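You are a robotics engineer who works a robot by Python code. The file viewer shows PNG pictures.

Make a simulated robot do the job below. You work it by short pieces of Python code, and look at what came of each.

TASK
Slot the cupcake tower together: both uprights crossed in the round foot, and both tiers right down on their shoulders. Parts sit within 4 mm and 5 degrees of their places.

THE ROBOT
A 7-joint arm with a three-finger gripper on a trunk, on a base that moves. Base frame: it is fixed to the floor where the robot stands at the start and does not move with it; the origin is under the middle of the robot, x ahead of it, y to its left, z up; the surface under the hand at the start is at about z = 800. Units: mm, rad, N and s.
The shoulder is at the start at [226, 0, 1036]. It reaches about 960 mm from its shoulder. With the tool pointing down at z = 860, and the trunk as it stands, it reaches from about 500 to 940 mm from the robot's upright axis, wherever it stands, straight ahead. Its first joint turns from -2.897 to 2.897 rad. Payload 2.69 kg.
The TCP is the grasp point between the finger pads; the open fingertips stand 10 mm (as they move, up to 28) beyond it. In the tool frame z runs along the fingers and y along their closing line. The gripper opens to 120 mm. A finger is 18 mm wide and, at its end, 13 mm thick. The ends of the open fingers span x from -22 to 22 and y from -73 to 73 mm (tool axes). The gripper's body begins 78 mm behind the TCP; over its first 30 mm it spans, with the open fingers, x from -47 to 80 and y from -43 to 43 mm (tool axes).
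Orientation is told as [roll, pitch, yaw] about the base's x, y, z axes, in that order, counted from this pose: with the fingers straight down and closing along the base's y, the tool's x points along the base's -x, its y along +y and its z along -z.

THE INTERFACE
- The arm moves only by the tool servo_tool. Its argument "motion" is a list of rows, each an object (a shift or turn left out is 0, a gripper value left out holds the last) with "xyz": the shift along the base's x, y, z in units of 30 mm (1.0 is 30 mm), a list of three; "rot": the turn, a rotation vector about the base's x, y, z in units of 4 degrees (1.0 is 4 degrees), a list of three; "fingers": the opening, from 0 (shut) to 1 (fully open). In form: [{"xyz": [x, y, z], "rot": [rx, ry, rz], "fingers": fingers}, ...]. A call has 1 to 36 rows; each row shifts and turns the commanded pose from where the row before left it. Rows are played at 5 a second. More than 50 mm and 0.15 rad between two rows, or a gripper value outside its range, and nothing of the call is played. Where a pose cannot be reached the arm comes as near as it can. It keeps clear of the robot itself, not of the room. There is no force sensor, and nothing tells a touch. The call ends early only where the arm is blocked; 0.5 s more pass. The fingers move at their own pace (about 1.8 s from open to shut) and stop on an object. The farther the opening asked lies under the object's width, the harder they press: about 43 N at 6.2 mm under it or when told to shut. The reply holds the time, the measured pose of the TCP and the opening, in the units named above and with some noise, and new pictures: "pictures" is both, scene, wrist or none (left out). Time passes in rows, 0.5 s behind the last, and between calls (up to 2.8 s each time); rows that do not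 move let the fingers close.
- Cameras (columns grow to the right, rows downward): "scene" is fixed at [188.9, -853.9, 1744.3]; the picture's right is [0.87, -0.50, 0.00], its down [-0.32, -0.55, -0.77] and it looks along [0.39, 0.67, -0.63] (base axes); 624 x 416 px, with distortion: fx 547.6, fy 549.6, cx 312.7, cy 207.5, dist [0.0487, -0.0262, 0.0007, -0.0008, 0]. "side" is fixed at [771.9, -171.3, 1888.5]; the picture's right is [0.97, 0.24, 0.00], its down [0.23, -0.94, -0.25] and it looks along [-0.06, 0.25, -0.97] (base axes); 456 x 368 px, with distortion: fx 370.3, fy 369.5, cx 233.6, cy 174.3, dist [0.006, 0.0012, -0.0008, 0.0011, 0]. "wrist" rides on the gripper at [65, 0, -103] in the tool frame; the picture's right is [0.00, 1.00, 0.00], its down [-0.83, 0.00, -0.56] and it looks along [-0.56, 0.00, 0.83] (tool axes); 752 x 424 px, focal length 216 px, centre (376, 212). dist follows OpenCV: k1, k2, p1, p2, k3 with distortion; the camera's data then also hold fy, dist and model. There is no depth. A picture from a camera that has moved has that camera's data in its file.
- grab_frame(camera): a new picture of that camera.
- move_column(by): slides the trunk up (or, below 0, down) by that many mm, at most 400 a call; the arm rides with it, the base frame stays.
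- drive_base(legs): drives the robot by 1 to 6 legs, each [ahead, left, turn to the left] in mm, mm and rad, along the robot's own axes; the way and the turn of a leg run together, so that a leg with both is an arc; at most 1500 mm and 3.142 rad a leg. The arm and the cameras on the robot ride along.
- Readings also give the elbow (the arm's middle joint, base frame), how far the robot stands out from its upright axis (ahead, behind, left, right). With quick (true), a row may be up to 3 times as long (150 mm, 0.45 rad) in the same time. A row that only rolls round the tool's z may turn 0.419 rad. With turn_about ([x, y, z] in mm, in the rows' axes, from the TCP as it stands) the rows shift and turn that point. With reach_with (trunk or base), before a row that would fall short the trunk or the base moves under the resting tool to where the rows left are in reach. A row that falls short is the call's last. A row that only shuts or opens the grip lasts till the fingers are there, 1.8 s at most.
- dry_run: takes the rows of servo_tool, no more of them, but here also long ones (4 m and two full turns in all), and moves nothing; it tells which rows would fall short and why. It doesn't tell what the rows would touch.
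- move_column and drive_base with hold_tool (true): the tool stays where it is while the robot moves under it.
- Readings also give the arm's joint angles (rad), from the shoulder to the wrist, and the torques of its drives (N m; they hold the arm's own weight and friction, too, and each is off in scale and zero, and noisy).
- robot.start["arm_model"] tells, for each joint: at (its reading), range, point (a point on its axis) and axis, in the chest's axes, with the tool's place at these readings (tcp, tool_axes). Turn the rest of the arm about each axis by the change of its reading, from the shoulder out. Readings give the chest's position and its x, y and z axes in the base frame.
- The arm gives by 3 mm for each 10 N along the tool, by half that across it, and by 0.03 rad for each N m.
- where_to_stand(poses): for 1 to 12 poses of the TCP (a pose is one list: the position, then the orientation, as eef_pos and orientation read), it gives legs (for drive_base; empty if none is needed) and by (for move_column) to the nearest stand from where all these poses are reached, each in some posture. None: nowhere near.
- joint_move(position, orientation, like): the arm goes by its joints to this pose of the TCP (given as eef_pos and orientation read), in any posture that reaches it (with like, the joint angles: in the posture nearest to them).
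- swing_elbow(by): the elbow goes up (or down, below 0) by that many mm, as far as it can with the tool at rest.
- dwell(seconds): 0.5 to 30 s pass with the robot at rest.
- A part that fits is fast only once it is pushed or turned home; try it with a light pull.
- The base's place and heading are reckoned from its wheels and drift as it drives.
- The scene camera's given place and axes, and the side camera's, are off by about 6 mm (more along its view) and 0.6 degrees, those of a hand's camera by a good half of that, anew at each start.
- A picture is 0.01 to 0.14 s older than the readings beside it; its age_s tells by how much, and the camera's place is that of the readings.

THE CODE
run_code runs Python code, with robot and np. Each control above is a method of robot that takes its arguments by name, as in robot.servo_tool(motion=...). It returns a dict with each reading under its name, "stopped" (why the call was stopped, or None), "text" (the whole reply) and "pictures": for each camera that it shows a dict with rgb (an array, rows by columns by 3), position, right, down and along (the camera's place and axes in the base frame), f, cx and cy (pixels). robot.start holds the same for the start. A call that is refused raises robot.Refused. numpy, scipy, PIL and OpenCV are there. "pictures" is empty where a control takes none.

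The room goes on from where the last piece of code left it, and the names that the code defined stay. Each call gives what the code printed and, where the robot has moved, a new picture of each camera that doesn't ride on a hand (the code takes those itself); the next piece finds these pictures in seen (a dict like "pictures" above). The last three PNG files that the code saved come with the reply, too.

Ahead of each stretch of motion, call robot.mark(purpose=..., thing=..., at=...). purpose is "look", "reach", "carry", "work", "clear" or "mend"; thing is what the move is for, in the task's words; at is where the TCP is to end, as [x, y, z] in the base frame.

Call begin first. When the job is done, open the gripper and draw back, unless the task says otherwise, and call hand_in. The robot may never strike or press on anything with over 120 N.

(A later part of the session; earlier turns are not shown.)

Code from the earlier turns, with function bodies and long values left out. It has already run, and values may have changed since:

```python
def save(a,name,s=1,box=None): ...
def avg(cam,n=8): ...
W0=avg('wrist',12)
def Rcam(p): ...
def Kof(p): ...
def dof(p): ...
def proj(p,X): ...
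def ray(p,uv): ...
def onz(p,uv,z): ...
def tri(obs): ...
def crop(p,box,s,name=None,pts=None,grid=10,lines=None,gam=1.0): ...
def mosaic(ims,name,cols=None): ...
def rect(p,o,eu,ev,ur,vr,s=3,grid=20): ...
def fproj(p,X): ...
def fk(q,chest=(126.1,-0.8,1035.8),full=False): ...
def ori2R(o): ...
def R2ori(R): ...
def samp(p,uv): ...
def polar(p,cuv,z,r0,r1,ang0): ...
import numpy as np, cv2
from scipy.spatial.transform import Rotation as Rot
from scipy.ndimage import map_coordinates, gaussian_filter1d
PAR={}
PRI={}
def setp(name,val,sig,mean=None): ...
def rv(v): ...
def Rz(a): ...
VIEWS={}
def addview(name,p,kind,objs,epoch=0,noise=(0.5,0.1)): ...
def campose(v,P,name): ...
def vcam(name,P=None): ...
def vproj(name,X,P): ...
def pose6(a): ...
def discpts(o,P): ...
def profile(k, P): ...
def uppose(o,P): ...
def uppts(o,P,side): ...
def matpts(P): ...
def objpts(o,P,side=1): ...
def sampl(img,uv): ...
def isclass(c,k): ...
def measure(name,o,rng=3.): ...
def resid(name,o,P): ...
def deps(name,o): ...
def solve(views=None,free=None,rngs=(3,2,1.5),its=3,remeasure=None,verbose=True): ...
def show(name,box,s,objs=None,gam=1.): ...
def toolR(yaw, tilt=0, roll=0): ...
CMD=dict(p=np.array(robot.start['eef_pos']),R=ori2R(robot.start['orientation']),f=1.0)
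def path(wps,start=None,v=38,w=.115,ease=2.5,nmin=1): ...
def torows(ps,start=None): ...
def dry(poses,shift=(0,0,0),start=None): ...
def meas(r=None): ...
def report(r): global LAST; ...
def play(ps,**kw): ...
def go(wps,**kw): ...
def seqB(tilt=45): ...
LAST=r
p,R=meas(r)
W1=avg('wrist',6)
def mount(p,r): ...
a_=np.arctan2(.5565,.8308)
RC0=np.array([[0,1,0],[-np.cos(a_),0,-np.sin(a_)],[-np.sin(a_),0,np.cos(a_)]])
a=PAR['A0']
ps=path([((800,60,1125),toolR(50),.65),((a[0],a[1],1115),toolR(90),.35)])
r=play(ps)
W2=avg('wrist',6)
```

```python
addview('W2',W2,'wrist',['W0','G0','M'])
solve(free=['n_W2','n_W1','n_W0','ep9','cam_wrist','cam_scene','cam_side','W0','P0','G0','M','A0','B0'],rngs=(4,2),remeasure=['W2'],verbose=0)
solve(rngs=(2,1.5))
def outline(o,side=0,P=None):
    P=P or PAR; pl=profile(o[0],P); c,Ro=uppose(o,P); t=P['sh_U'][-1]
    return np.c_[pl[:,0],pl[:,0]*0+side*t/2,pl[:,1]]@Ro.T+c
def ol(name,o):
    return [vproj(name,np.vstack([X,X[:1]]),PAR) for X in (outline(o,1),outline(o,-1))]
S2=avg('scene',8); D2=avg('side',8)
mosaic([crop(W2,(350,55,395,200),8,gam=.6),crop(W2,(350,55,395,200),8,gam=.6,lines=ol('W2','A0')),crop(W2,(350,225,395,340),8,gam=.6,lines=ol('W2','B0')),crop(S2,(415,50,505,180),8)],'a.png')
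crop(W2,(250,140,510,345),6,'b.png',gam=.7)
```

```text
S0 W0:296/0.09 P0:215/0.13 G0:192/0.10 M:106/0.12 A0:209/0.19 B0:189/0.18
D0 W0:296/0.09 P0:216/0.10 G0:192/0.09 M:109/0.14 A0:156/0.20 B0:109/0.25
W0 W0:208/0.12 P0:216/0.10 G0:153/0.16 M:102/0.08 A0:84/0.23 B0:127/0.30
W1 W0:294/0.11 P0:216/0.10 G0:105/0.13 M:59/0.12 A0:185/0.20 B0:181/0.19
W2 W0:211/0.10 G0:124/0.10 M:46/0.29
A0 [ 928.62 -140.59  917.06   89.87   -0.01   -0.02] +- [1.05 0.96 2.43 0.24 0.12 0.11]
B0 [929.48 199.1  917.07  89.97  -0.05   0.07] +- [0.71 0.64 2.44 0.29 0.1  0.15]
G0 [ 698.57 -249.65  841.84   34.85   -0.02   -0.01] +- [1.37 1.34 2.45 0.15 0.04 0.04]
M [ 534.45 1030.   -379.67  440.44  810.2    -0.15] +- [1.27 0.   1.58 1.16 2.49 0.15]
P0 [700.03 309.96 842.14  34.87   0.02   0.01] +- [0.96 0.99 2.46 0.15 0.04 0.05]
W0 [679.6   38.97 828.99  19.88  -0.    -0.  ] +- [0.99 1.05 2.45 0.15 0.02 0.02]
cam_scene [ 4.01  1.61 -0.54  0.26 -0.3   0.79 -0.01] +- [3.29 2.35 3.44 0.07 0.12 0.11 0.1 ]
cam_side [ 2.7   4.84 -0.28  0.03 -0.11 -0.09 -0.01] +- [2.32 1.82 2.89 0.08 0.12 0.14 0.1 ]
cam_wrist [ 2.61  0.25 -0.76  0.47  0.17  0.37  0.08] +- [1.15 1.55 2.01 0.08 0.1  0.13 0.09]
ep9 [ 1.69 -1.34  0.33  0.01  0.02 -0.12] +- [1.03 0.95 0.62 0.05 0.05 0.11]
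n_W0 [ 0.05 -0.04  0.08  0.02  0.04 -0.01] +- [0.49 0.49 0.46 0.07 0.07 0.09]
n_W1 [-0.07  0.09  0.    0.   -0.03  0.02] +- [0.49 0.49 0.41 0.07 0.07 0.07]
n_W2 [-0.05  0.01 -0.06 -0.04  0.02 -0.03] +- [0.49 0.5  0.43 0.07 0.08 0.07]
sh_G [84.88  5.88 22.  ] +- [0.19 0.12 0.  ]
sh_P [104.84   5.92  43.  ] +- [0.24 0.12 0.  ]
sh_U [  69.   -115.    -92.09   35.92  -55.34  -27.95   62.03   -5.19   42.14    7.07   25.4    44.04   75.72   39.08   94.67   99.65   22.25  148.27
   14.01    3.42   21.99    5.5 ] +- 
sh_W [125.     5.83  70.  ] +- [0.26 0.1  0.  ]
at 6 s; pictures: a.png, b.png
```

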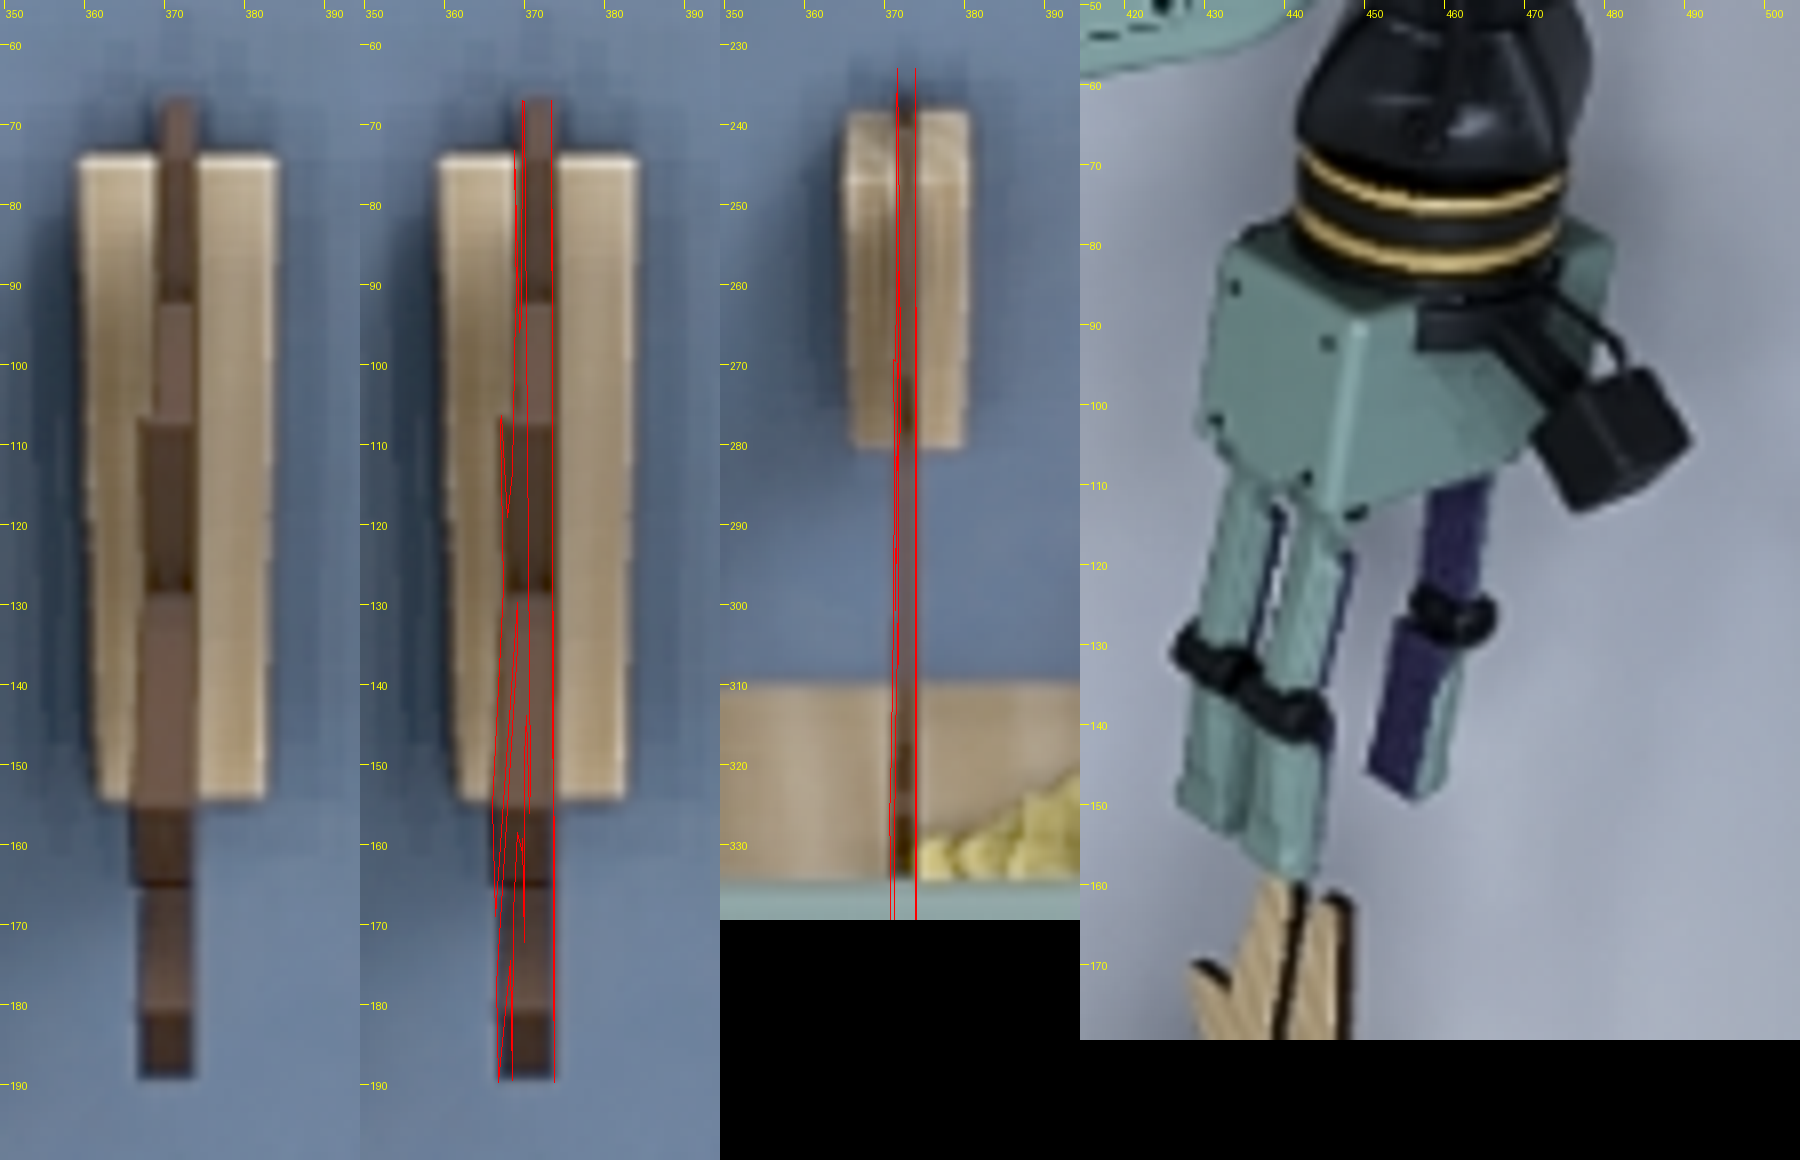

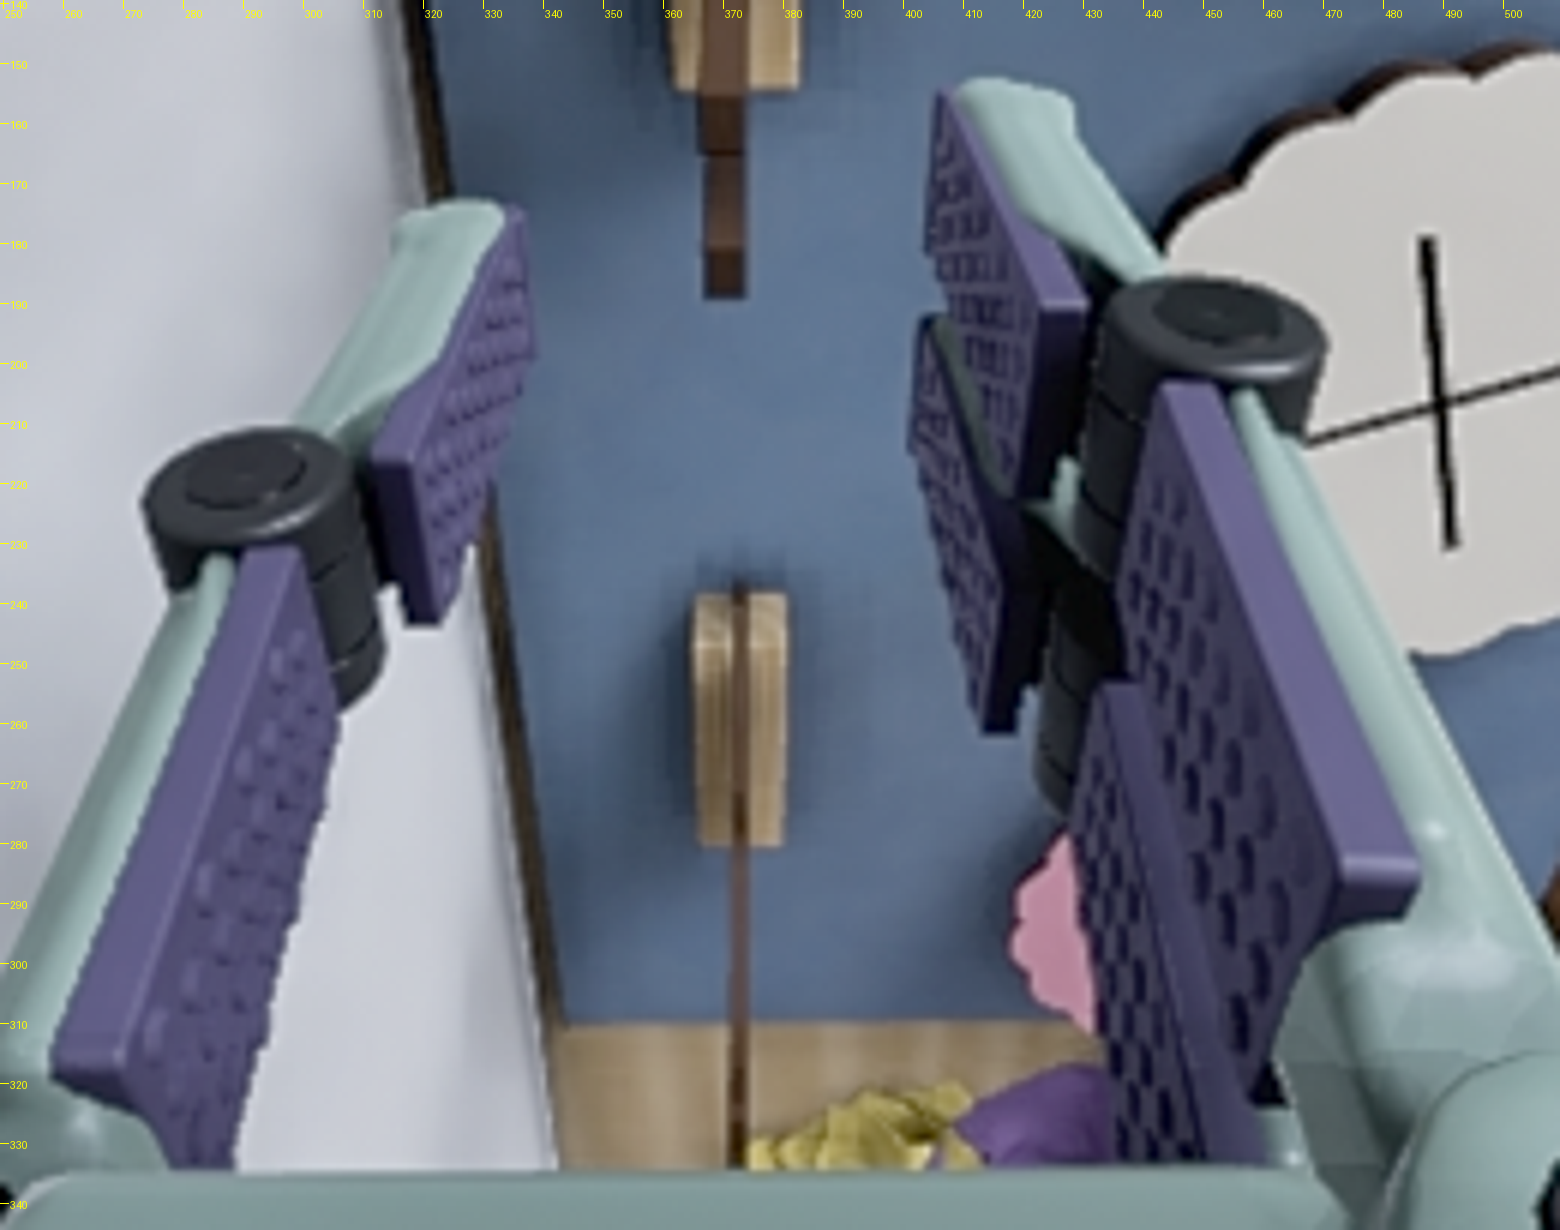

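```python
lib2=r'''
_objpts0=objpts if '_objpts0' not in globals() else _objpts0
_measure0=measure if '_measure0' not in globals() else _measure0
def objpts(o,P,side=1):
    if side==0:
        a=uppts(o,P,1); b=uppts(o,P,-1); Ro=uppose(o,P)[1]; n=len(a[0])
        return np.vstack([a[0],b[0]]),np.vstack([a[1],b[1]]),np.vstack([np.tile(Ro[:,1],(n,1)),np.tile(-Ro[:,1],(n,1))]),np.zeros(2*n)+4
    return _objpts0(o,P,side)
def inplane_vis(pl,c2,q):
    a=pl; e=np.roll(pl,-1,0)-pl; d=c2-q; q=q+d/np.linalg.norm(d,axis=1,keepdims=True)*.3
    den=d[:,None,0]*e[None,:,1]-d[:,None,1]*e[None,:,0]; den=np.where(abs(den)<1e-9,1e-9,den); w=a[None]-q[:,None]
    s=(w[...,0]*e[None,:,1]-w[...,1]*e[None,:,0])/den; t=(w[...,0]*d[:,None,1]-w[...,1]*d[:,None,0])/den
    return ~((s>0)&(s<1)&(t>=0)&(t<=1)).any(1)
def measure(name,o,rng=3.):
    v=VIEWS[name]
    if o not in v.get('edgeon',()): return _measure0(name,o,rng)
    c,R=campose(v,PAR,name); co,Ro=uppose(o,PAR); cl=(c-co)@Ro; c2=cl[[0,2]]
    X0,T0,N0,_,q=uppts(o,PAR,0); pl=profile(o[0],PAR); dirn=(c-X0)/np.linalg.norm(c-X0,axis=1,keepdims=True)
    vis=((dirn*N0).sum(1)>.1)&inplane_vis(pl,c2,q)&(q[:,1]>v.get('zmin',{}).get(o,-200))
    X,T,Nn,typ=objpts(o,PAR,0); uv=vproj(name,X,PAR); t=vproj(name,X+T*.5,PAR)-uv
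    n=vproj(name,X+Nn*.5,PAR)-uv; n/=np.linalg.norm(n,axis=1,keepdims=True)+1e-9
    H,Wd=v['img'].shape[:2]; ok=np.r_[vis,vis]&(uv[:,0]>4)&(uv[:,0]<Wd-5)&(uv[:,1]>3)&(uv[:,1]<331)&(((X-c)@R[2])>20)
    st=.125; ss=np.arange(-rng-4,rng+4.01,st); I=sampl(v['img'],np.clip(uv[:,None]+ss[None,:,None]*n[:,None],-5,2000)); L=I@np.array([.1,.4,.5])
    G=gaussian_filter1d(L,3,axis=1,order=1)/st; m=abs(ss)<=rng; off=np.zeros(len(X)); j=lambda d:int(round(d/st))
    for i in np.where(ok)[0]:
        g=G[i]; a=np.argmax(np.where(m,g,-1e9)); ci=I[i,a-j(1.2)]
        if g[a]<12 or not m[a-1] or not m[a+1] or L[i,a-j(1.2)]>70 or ci[0]<ci[2]-3: ok[i]=False; continue
        lo,hi=a-j(1.25),a+j(1.25)+1; d=np.clip(g[lo:hi]-.3*g[a],0,None); off[i]=(d*ss[lo:hi]).sum()/d.sum()
    for e in v['excl']:
        if len(e)==4 or e[4]==o[0]: ok&=~((uv[:,0]>e[0])&(uv[:,0]<e[2])&(uv[:,1]>e[1])&(uv[:,1]<e[3]))
    h=len(X)//2; both=ok[:h]&ok[h:]; ok=np.r_[both,both]
    idx=np.where(ok)[0]; sp=np.linalg.norm(t,axis=1)*6; w=np.sqrt(np.clip(sp/3.,0.05,1))/.25
    v['meas'][o]=dict(idx=idx,uv=(uv+off[:,None]*n)[idx],n=n[idx],side=0,w=w[idx],typ=typ[idx])
'''
open('lib2.py','w').write(lib2); exec(lib2)
VIEWS['W2']['edgeon']={'A0','B0'}; VIEWS['W2']['objs']=['W0','G0','M','A0','B0']; VIEWS['W2']['zmin']={'B0':-80}
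solve(rngs=(2,1.5))
MOUNTS=[mount(W0,robot.start),mount(W1,dict(eef_pos=[689.7,320.5,1101.7],orientation=[-.001,0,-.002])),mount(W2,LAST)]
MP=np.mean([m[0] for m in MOUNTS],0); MR=rv(np.radians(np.mean([m[1] for m in MOUNTS],0)))@RC0
def toolcam():
    d=PAR['cam_wrist']; R=rv(np.radians(d[3:6])).T@MR; c=MP+MR.T@d[:3]; o=PAR['pp_wrist']
    return dict(position=c,right=R[0],down=R[1],along=R[2],f=216.1*(1+d[6]/100),cx=376+o[0],cy=212+o[1])
TC=toolcam(); print(TC)
def onx(p,uv,x):
    d=ray(p,[uv])[0]; return p['position']+d*(x-p['position'][0])/d[0]
for uv,x in [((336.7,174),9),((339,198),-9),((318,217),9),((322.5,243.5),-9),((405.5,154.5),22),((403.5,181),4),((402.5,192),-4),((400.8,215),-22),((423,191),22),((413,261.5),-22)]: print(uv,onx(TC,uv,x))
```

```text
S0 W0:296/0.09 P0:215/0.13 G0:192/0.11 M:106/0.13 A0:208/0.22 B0:188/0.20
D0 W0:296/0.09 P0:216/0.10 G0:192/0.09 M:109/0.15 A0:156/0.23 B0:108/0.27
W0 W0:208/0.12 P0:216/0.10 G0:153/0.16 M:102/0.08 A0:85/0.25 B0:127/0.30
W1 W0:294/0.11 P0:216/0.10 G0:105/0.14 M:59/0.11 A0:185/0.21 B0:181/0.19
W2 W0:211/0.10 G0:124/0.10 M:46/0.28 A0:70/0.25 B0:86/0.15
A0 [ 928.65 -140.57  917.53   89.58    0.01    0.05] +- [1.   0.95 2.42 0.2  0.12 0.07]
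B0 [929.4  199.03 917.53  89.8   -0.03   0.21] +- [0.61 0.62 2.43 0.26 0.09 0.09]
G0 [ 698.46 -249.8   841.87   34.84   -0.02    0.01] +- [1.37 1.34 2.44 0.15 0.04 0.04]
M [ 534.37 1030.   -379.74  440.28  810.31   -0.15] +- [1.27 0.   1.58 1.14 2.48 0.15]
P0 [699.92 309.82 842.26  34.87   0.03   0.  ] +- [0.94 0.98 2.45 0.15 0.04 0.04]
W0 [679.5   38.84 829.04  19.87  -0.    -0.  ] +- [0.98 1.05 2.45 0.14 0.02 0.02]
cam_scene [ 3.98  2.94 -0.41  0.3  -0.3   0.76  0.01] +- [3.28 2.3  3.44 0.06 0.12 0.1  0.1 ]
cam_side [ 1.8   4.26 -0.38 -0.01 -0.07 -0.1  -0.01] +- [2.22 1.8  2.88 0.08 0.12 0.14 0.1 ]
cam_wrist [ 2.37  0.36 -0.99  0.45  0.17  0.39  0.07] +- [1.1  1.54 2.01 0.07 0.1  0.13 0.09]
ep9 [ 1.78 -1.31  0.22  0.01  0.01 -0.11] +- [1.03 0.95 0.62 0.05 0.05 0.11]
n_W0 [ 0.05 -0.04  0.05  0.01  0.03 -0.01] +- [0.49 0.49 0.46 0.07 0.07 0.09]
n_W1 [-0.07  0.09 -0.11  0.   -0.04  0.02] +- [0.49 0.49 0.4  0.06 0.06 0.07]
n_W2 [-0.04  0.01  0.09 -0.05  0.02 -0.04] +- [0.49 0.5  0.42 0.07 0.07 0.07]
sh_G [84.89  5.88 22.  ] +- [0.19 0.12 0.  ]
sh_P [104.8    5.92  43.  ] +- [0.23 0.12 0.  ]
sh_U [  69.   -115.    -92.1    35.8   -55.19  -27.98   61.93   -5.07   41.93    7.26   25.28   43.9    75.57   39.21   94.74   99.4    22.21  147.9
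   13.92    3.41   21.93    6.43] +- 
sh_W [124.97   5.83  70.  ] +- [0.26 0.1  0.  ]
{'position': array([  65.4 ,    1.85, -102.77]), 'right': array([ 0.  ,  1.  , -0.01]), 'down': array([-0.84, -0.  , -0.55]), 'along': array([-0.55,  0.01,  0.84]), 'f': np.float64(216.25539907918588), 'cx': np.float64(375.5069743789568), 'cy': np.float64(211.36588960294398)}
(336.7, 174) [  9.  -22.   26.8]
(339, 198) [ -9.   -22.23  27.23]
(318, 217) [  9.   -23.66 -21.58]
(322.5, 243.5) [ -9.   -24.44 -19.38]
(405.5, 154.5) [22.   21.18 26.01]
(403.5, 181) [ 4.   21.35 26.71]
(402.5, 192) [-4.   21.22 26.4 ]
(400.8, 215) [-22.    21.12  25.2 ]
(423, 191) [ 22.    22.8  -21.15]
(413, 261.5) [-22.    23.01 -19.67]
at 6 s; pictures: none, as the robot has not moved
```

```python
PRI['cam_wrist'][0][0]=2.8; PRI['cam_wrist'][1][0]=.3; PRI['cam_wrist'][1][1:3]=1.5
solve(rngs=(1.5,),verbose=0); print(PAR['A0'],PAR['B0'],PAR['W0'])
def toolpose(name):
    c,R=campose(VIEWS[name],PAR,name); T=toolcam(); Rt=R.T@Rcam(T); return c-Rt@T['position'],Rt
def rotdeg(R): return np.degrees(Rot.from_matrix(R).as_rotvec())
def correct(name,p,R):
    # command that brings the true tool pose (as seen in view name) to p,R
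    tp,tR=toolpose(name); return CMD['p']+(np.array(p)-tp), R@tR.T@CMD['R']
tp,tR=toolpose('W2'); print(tp,tp-CMD['p'],rotdeg(tR@CMD['R'].T))
a=PAR['A0']; p,R=correct('W2',(a[0]-.1,a[1],1046),toolR(89.8)); print(p,R2ori(R))
ps=path([(p,R,.2)],v=25,ease=2)
robot.mark(purpose='reach',thing='upright with the slot at the top',at=[float(x) for x in p])
r=play(ps)
W3=avg('wrist',6); print(mount(W3,r))
addview('W3',W3,'wrist',['W0','G0','M'])
solve(views=['W3'],free=['n_W3'],rngs=(3,1.5))
tp,tR=toolpose('W3'); print(tp,tp-CMD['p'],rotdeg(tR@CMD['R'].T))
mosaic([crop(W3,(320,20,430,340),4,gam=.6),crop(W3,(320,20,430,340),4,gam=.6,lines=ol('W3','A0'))],'a.png')
```

```text
[ 928.31 -140.46  916.85   89.53    0.01    0.05] [929.35 199.16 916.86  89.75  -0.03   0.21] [679.31  39.18 828.36  19.82  -0.    -0.  ]
[ 927.9  -141.12 1115.68] [0.8  0.03 0.68] [-0.16  0.   -0.1 ]
[ 927.41 -140.49 1045.32] [-0.   -0.    1.57]
t 7.4 pos [ 927.5 -140.2 1045.5] err [0.09 0.29 0.18] rot err deg [-0.16 -0.11 -0.01] grip 23.7 stopped None
  q [-0.52, 2.019, 1.433, 1.405, -1.997, -1.765, -2.529] tq [2.61, 17.56, -10.57, -5.75, -0.05, 0.2, 0.15] elbow [701.7, 129.7, 1196.6] chest [303.1, -0.2, 1036.6] base [180.5, -1.5, -0.005]
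(array([  64.  ,   -1.12, -101.5 ]), array([ 0.04, -0.12,  0.19]))
W3 W0:236/0.11 G0:109/0.11 M:37/0.18
n_W3 [-0.74 -0.68  0.06 -0.05  0.09  0.06] +- [0.19 0.22 0.26 0.03 0.04 0.02]
[ 927.4  -139.73 1045.33] [-0.    0.76  0.01] [-0.15 -0.12 -0.02]
at 7 s; pictures: scene, side, a.png
```

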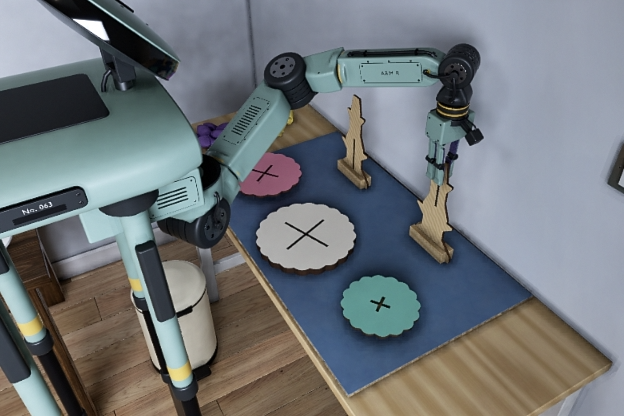

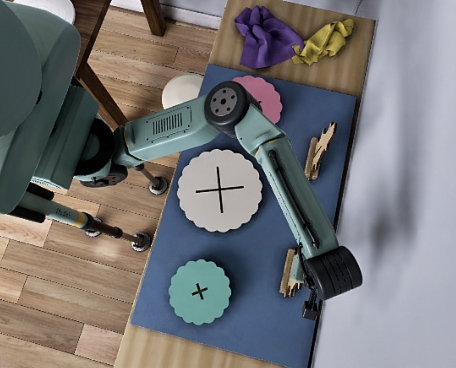

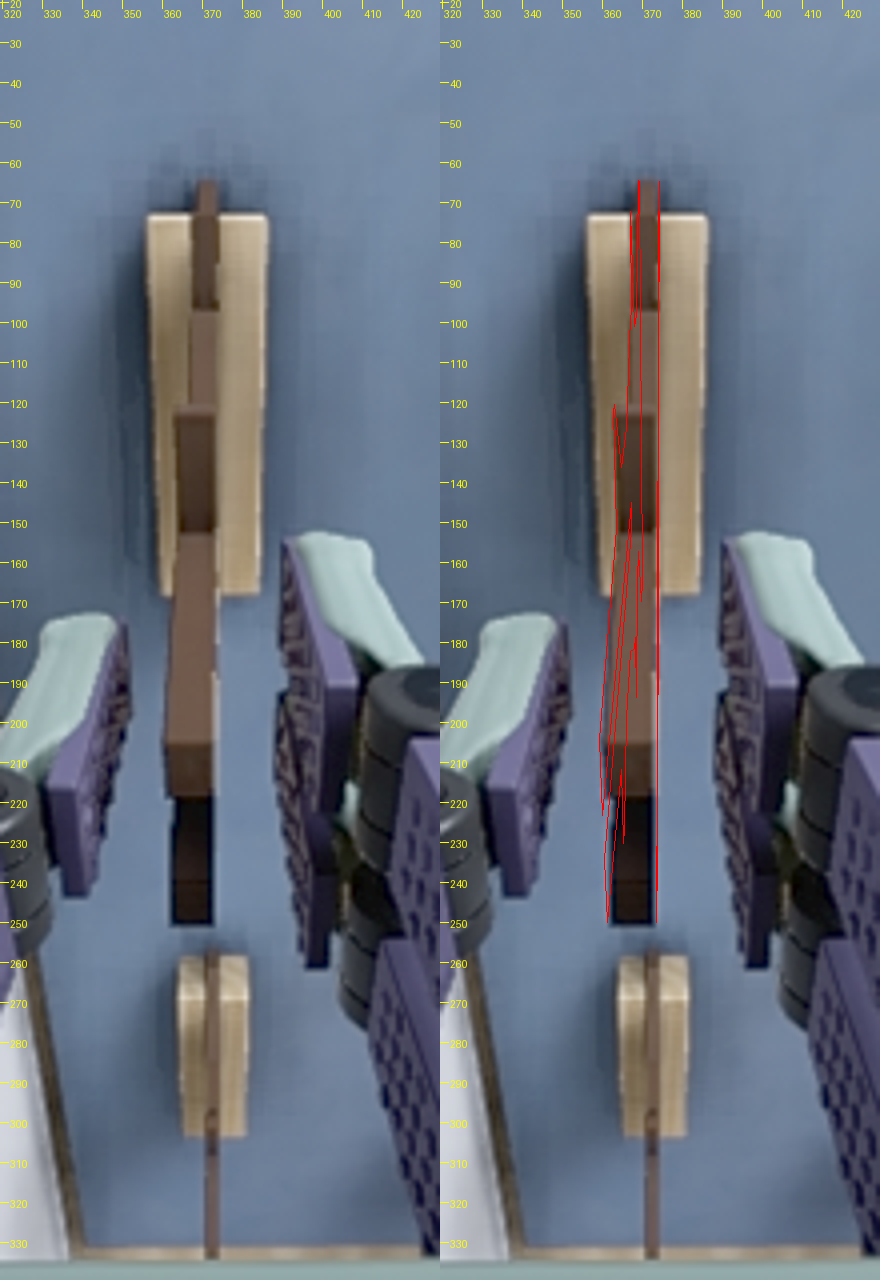

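```python
VIEWS['W3']['edgeon']={'A0','B0'}; VIEWS['W3']['objs']=['W0','G0','M','A0','B0']; VIEWS['W3']['zmin']={'B0':-80}
solve(rngs=(2,1.5),remeasure=['W3'],verbose=0); print(PAR['A0'],PAR['sh_U'][-1],toolpose('W3')[0])
p=CMD['p']+[.8,0,0]; R=CMD['R']
r=play([(p,R,.1),(p,R,0.),(p,R,0.),(p,R,0.)])
W4=avg('wrist',6); print(mount(W4,r))
addview('W4',W4,'wrist',['W0','G0','M'])
solve(views=['W4'],free=['n_W4'],rngs=(3,1.5))
tp,tR=toolpose('W4'); print(tp,tp-CMD['p'],rotdeg(tR@CMD['R'].T))
S4=avg('scene',8)
mosaic([crop(W4,(320,20,430,340),4,gam=.6),crop(W4,(320,20,430,340),4,gam=.6,lines=ol('W4','A0')),crop(S4,(400,90,490,275),7)],'a.png')
```

```text
[ 928.8  -140.07  916.74   89.53   -0.03   -0.01] 6.286068765892197 [ 927.8  -139.29 1045.34]
t 9.4 pos [ 930.4 -140.3 1044. ] err [ 2.19  0.19 -1.32] rot err deg [-0.16  0.   -0.01] grip 6.0 stopped None
  q [-0.517, 2.018, 1.435, 1.4, -1.995, -1.766, -2.525] tq [1.38, 18.26, -10.84, -5.17, -0.03, 0.08, 0.14] elbow [702.3, 127.2, 1198.1] chest [303.2, -0.2, 1036.6] base [180.5, -1.5, -0.005]
(array([  64.8 ,    0.78, -101.9 ]), array([ 0.02, -0.13,  0.19]))
W4 W0:258/0.11 G0:109/0.12 M:33/0.19
n_W4 [ 0.13  0.41  0.23  0.03 -0.02  0.02] +- [0.18 0.22 0.26 0.03 0.04 0.02]
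[ 929.5  -139.43 1044.48] [ 1.3   1.06 -0.85] [-0.09 -0.11 -0.06]
at 9 s; pictures: scene, side, a.png
```

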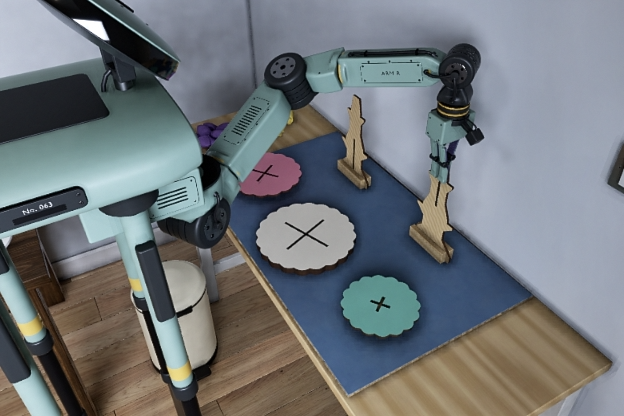

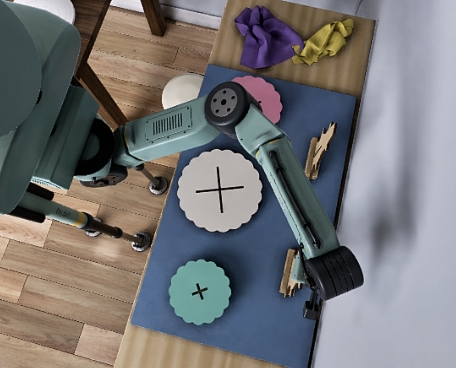

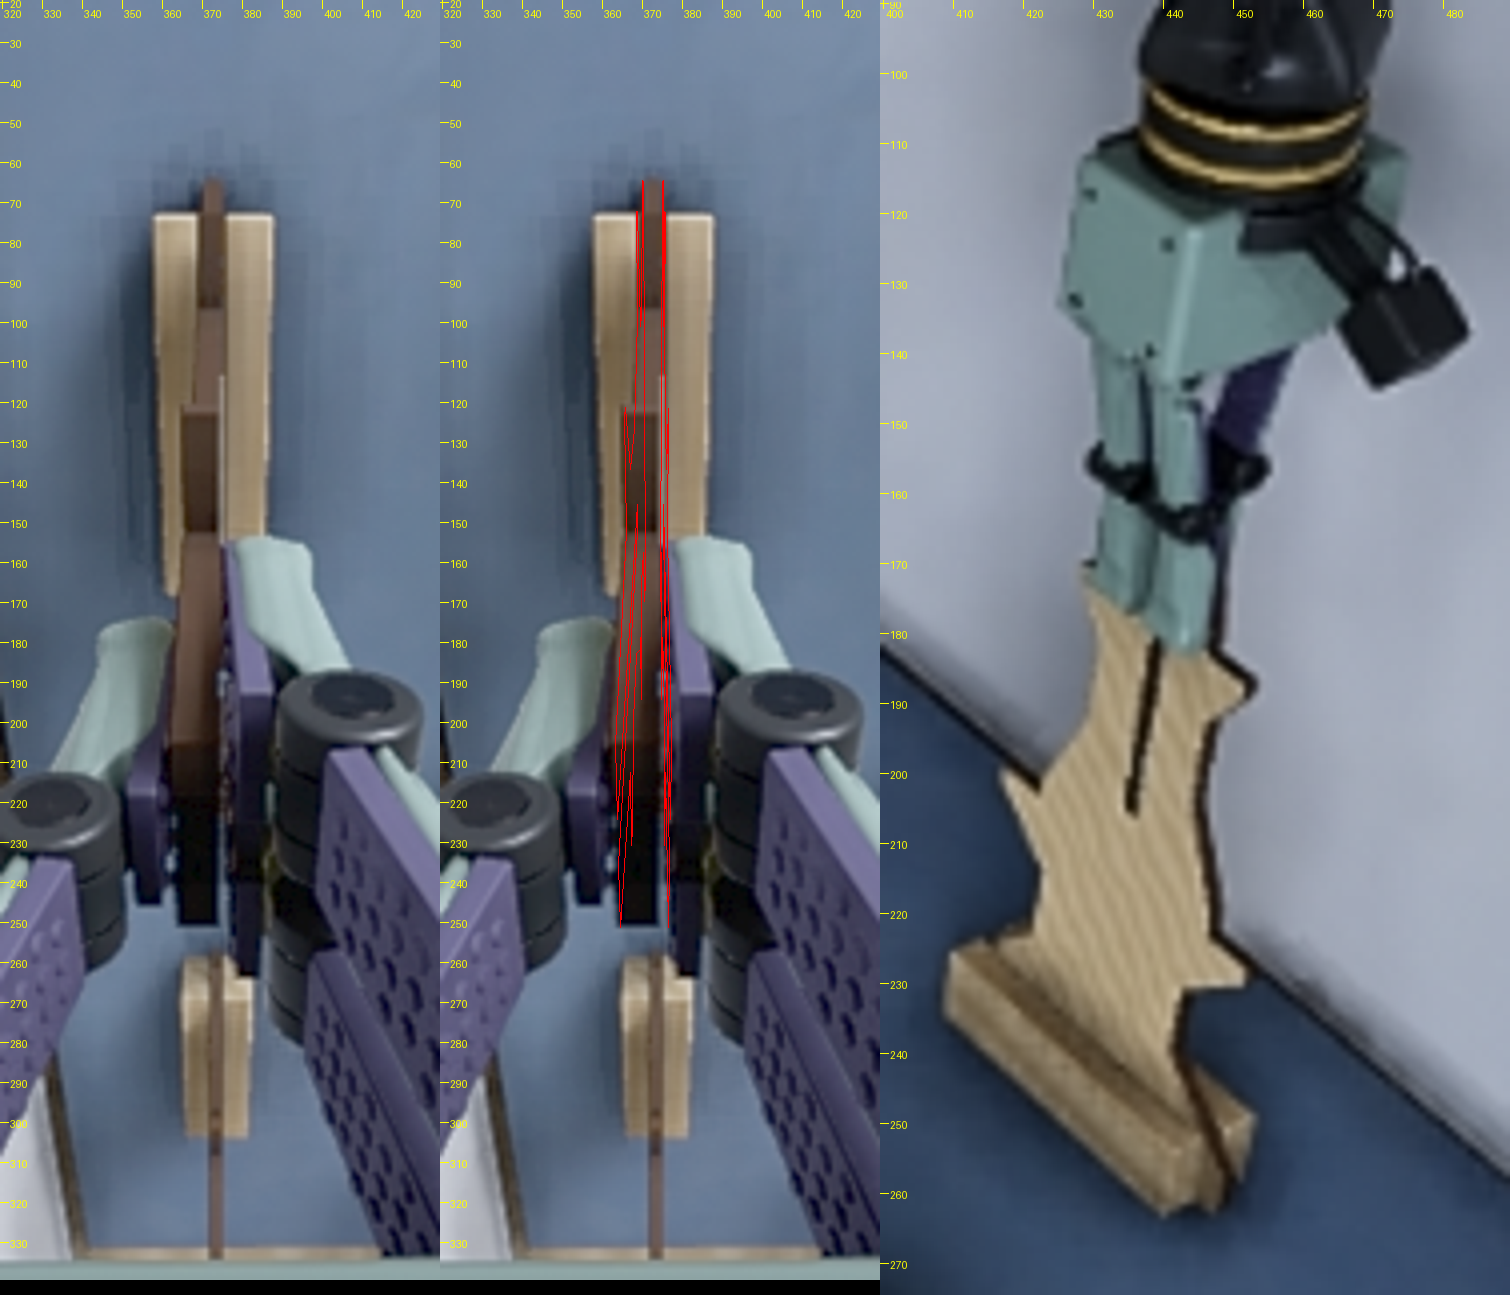

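```python
tp,tR=toolpose('W4'); ca,Ra=uppose('A0',PAR)
A_in=( (ca-tp)@tR, tR.T@Ra ); print(A_in)
w=PAR['W0']; p0=CMD['p'].copy(); R0=CMD['R'].copy()
ps=path([(p0+[0,0,42],R0),(p0+[-25,15,62],toolR(85)),((w[0]+25,w[1]-15,1105),toolR(26)),((w[0]-.3,w[1]-.3,1088),toolR(w[3]))],v=32,w=.1)
print(len(ps),robot.dry_run(motion=torows(ps))['text'])
robot.mark(purpose='carry',thing='upright with the slot at the top',at=[float(w[0]),float(w[1]),1045])
r=play(ps)
W5=avg('wrist',8); S5=avg('scene',8); D5=avg('side',8); print(mount(W5,r))
save(W5['rgb'],'w.png',2)
mosaic([crop(S5,(245,60,370,285),5),crop(D5,(165,110,285,240),7)],'a.png')
```

```text
(array([  0.8 ,   0.97, 127.73]), array([[-1.  , -0.01, -0.  ],
       [-0.01,  1.  , -0.  ],
       [ 0.  , -0.  , -1.  ]]))
17 every row is in reach
t 13.2 pos [ 679.5   39.5 1087.8] err [ 0.23  0.44 -0.2 ] rot err deg [ 0.29  0.04 -0.17] grip 6.0 stopped None
  q [-1.361, 1.915, 0.831, 2.162, -2.307, -1.918, -1.417] tq [2.01, 11.93, -8.15, -7.66, -0.18, -0.01, 0.15] elbow [501.3, 316.5, 1180.2] chest [303.9, -0.6, 1035.1] base [180.6, -1.5, -0.005]
(array([  64.94,    0.12, -101.97]), array([ 0.08, -0.03,  0.33]))
at 13 s; pictures: scene, side, w.png, a.png
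```

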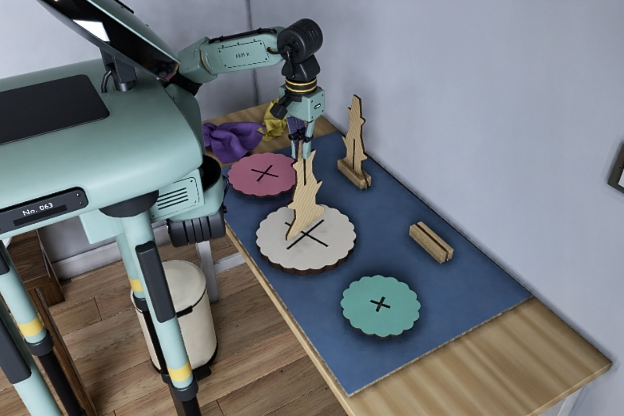

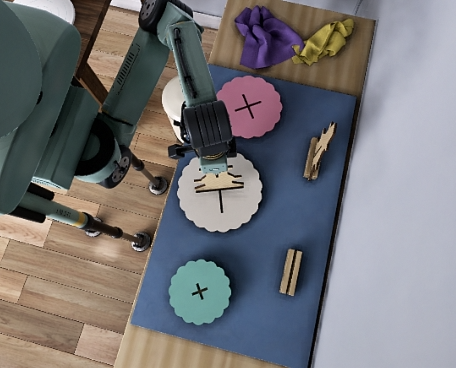

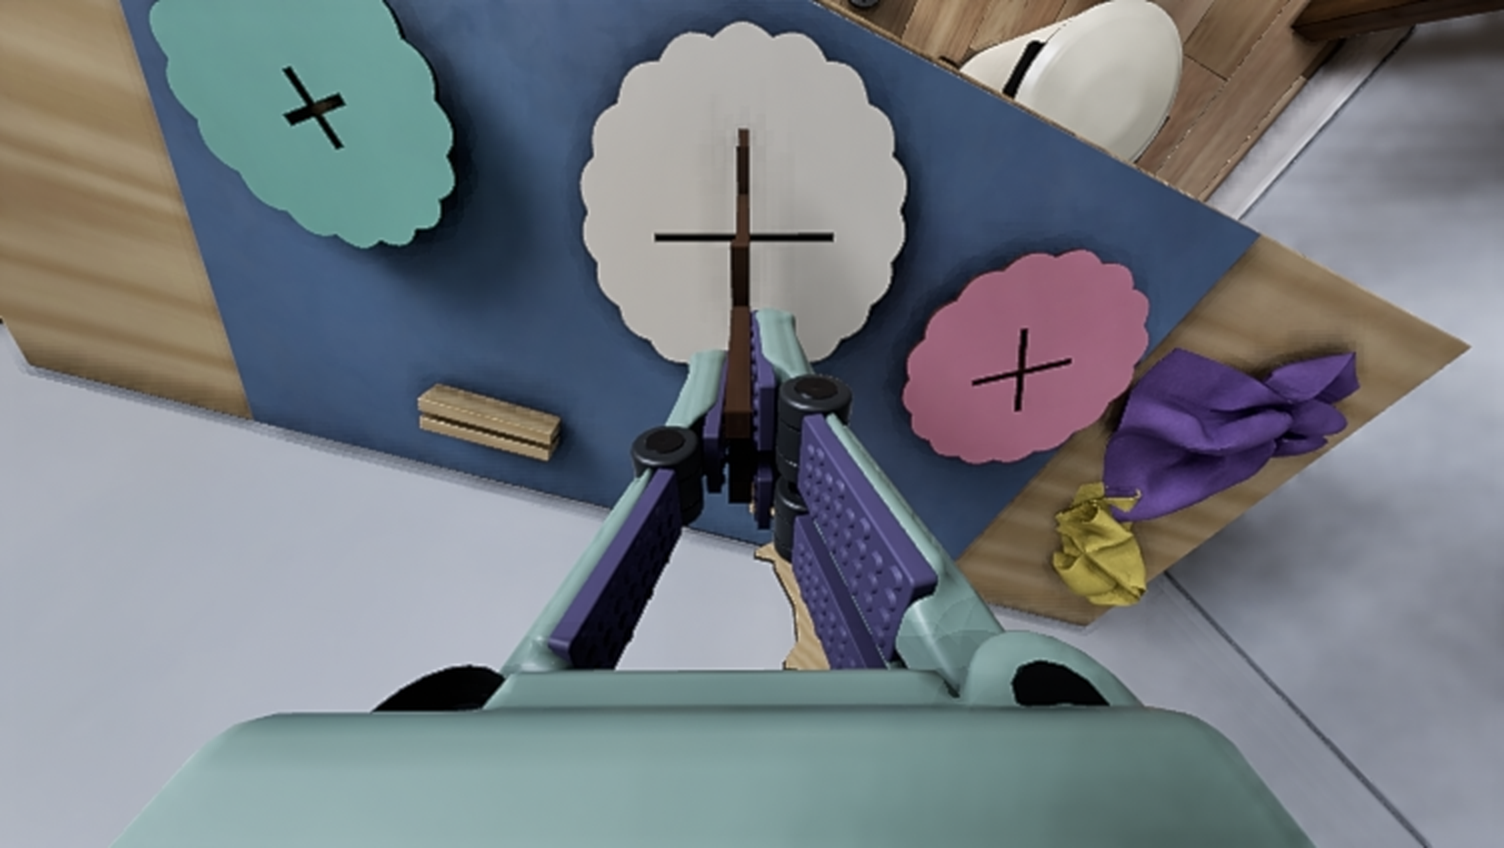

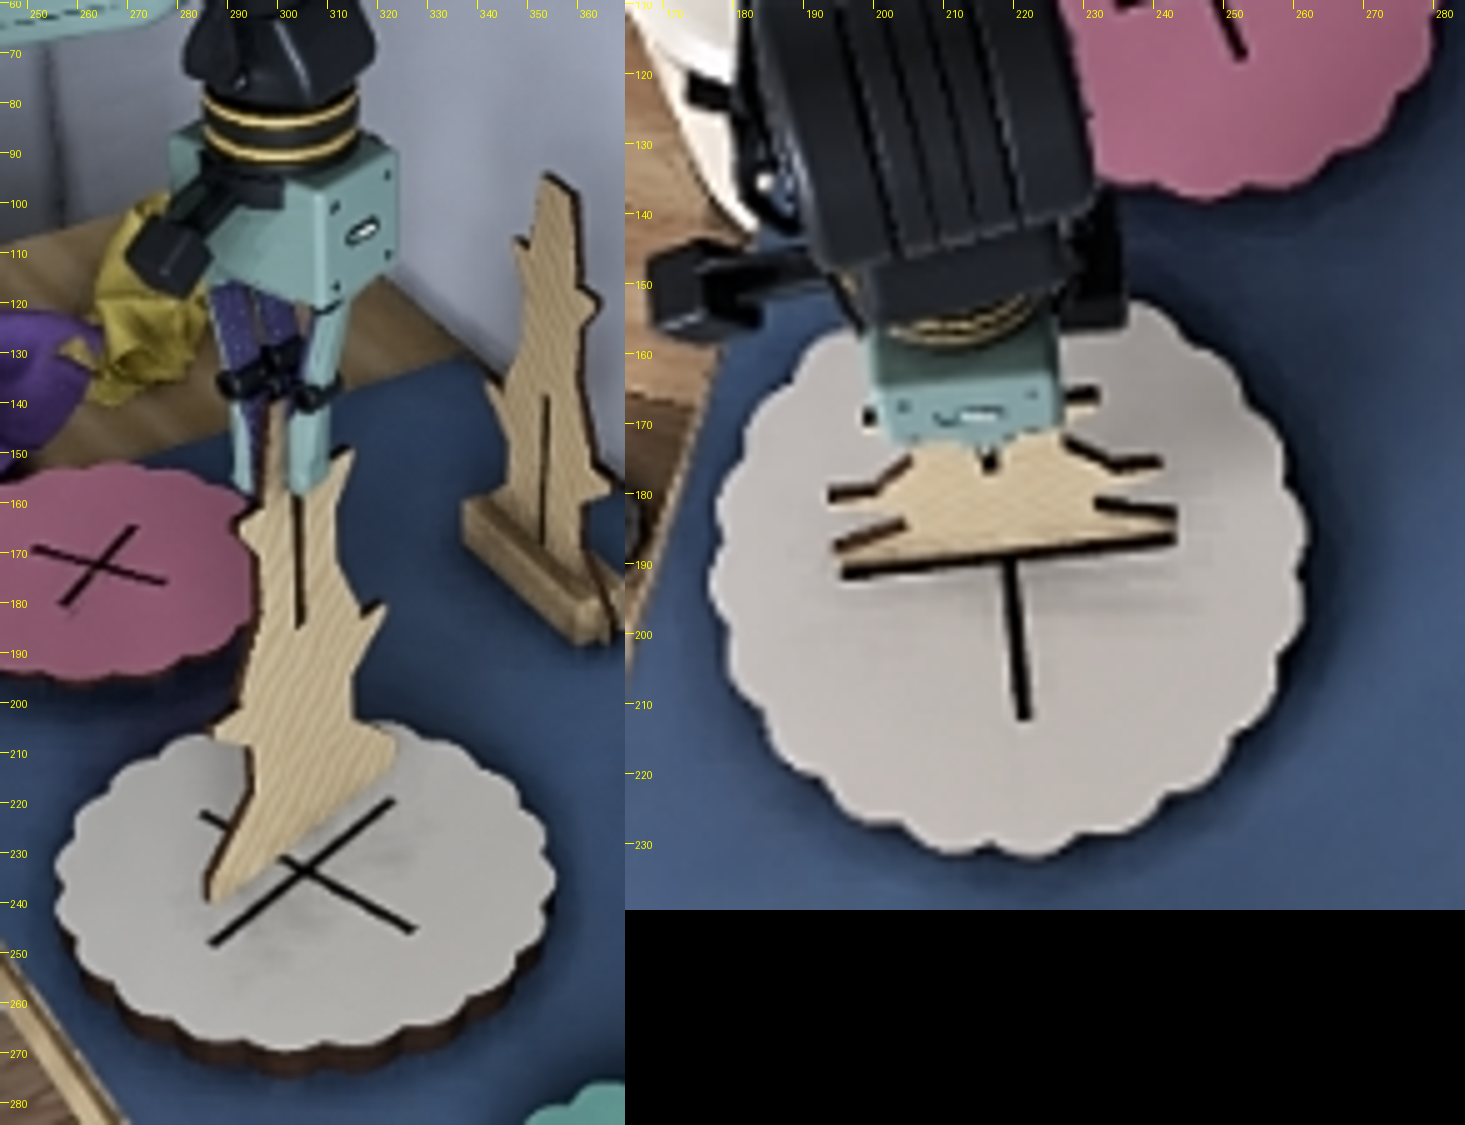

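```python
addview('W5',W5,'wrist',['W0','G0','P0','M']); VIEWS['W5']['excl']=[(360,55,382,200,'W')]
solve(views=['W5'],free=['n_W5'],rngs=(3,1.5))
tp,tR=toolpose('W5'); print(tp,tp-CMD['p'],rotdeg(tR@CMD['R'].T))
def to6(c,R):
    z=R[:,2]; ax=np.cross([0,0,1],z); s=np.linalg.norm(ax); t=ax/(s+1e-12)*np.arcsin(min(1,s)); Ry=rv(t).T@R
    return np.r_[c,np.degrees(np.arctan2(Ry[1,0],Ry[0,0])),np.degrees(t[:2])]
g=to6(tp+tR@A_in[0],tR@A_in[1]); print('pred',g)
setp('A1',g,[3,3,3,1,1,1])
PAR['sh_U'][1]=-107; PRI['sh_U'][0][1]=-107
addview('S5',S5,'scene',['A1']); addview('D5',D5,'side',['A1'])
for n in ('S5','D5'): VIEWS[n]['zmin']={'A1':-200}
VIEWS['S5']['excl']=[(280,100,312,160)]; VIEWS['D5']['excl']=[(190,130,240,175)]
VIEWS['W5']['objs'].append('A1'); VIEWS['W5']['edgeon']={'A1'}; VIEWS['W5']['excl'].append((340,152,400,340,'A'))
solve(views=['S5','D5','W5'],free=['A1'],rngs=(2,1.5))
c,Ro=uppose('A1',PAR); t=PAR['sh_U'][-1]
mosaic([rect(vcam('S5'),c-Ro[:,1]*t/2,Ro[:,0],Ro[:,2],(-85,85),(-130,110),4,10),show('S5',(275,135,335,250),8),show('W5',(350,55,395,175),8,gam=.7)],'a.png')
```

```text
W5 W0:218/0.09 G0:138/0.11 P0:216/0.11 M:70/0.17
n_W5 [ 0.03 -0.12 -0.12 -0.01  0.01  0.08] +- [0.25 0.12 0.07 0.01 0.04 0.01]
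[ 679.78   39.74 1088.02] [0.51 0.68 0.02] [ 0.08 -0.13 -0.1 ]
pred [679.    40.56 960.29  19.47   0.15  -0.  ]
S5 A1:213/0.23
D5 A1:71/0.19
W5 W0:218/0.09 G0:138/0.11 P0:216/0.11 M:70/0.17 A1:38/0.45
A1 [678.9   39.81 960.45  19.95   0.02  -0.07] +- [0.23 0.21 0.4  0.21 0.09 0.19]
at 13 s; pictures: a.png
```

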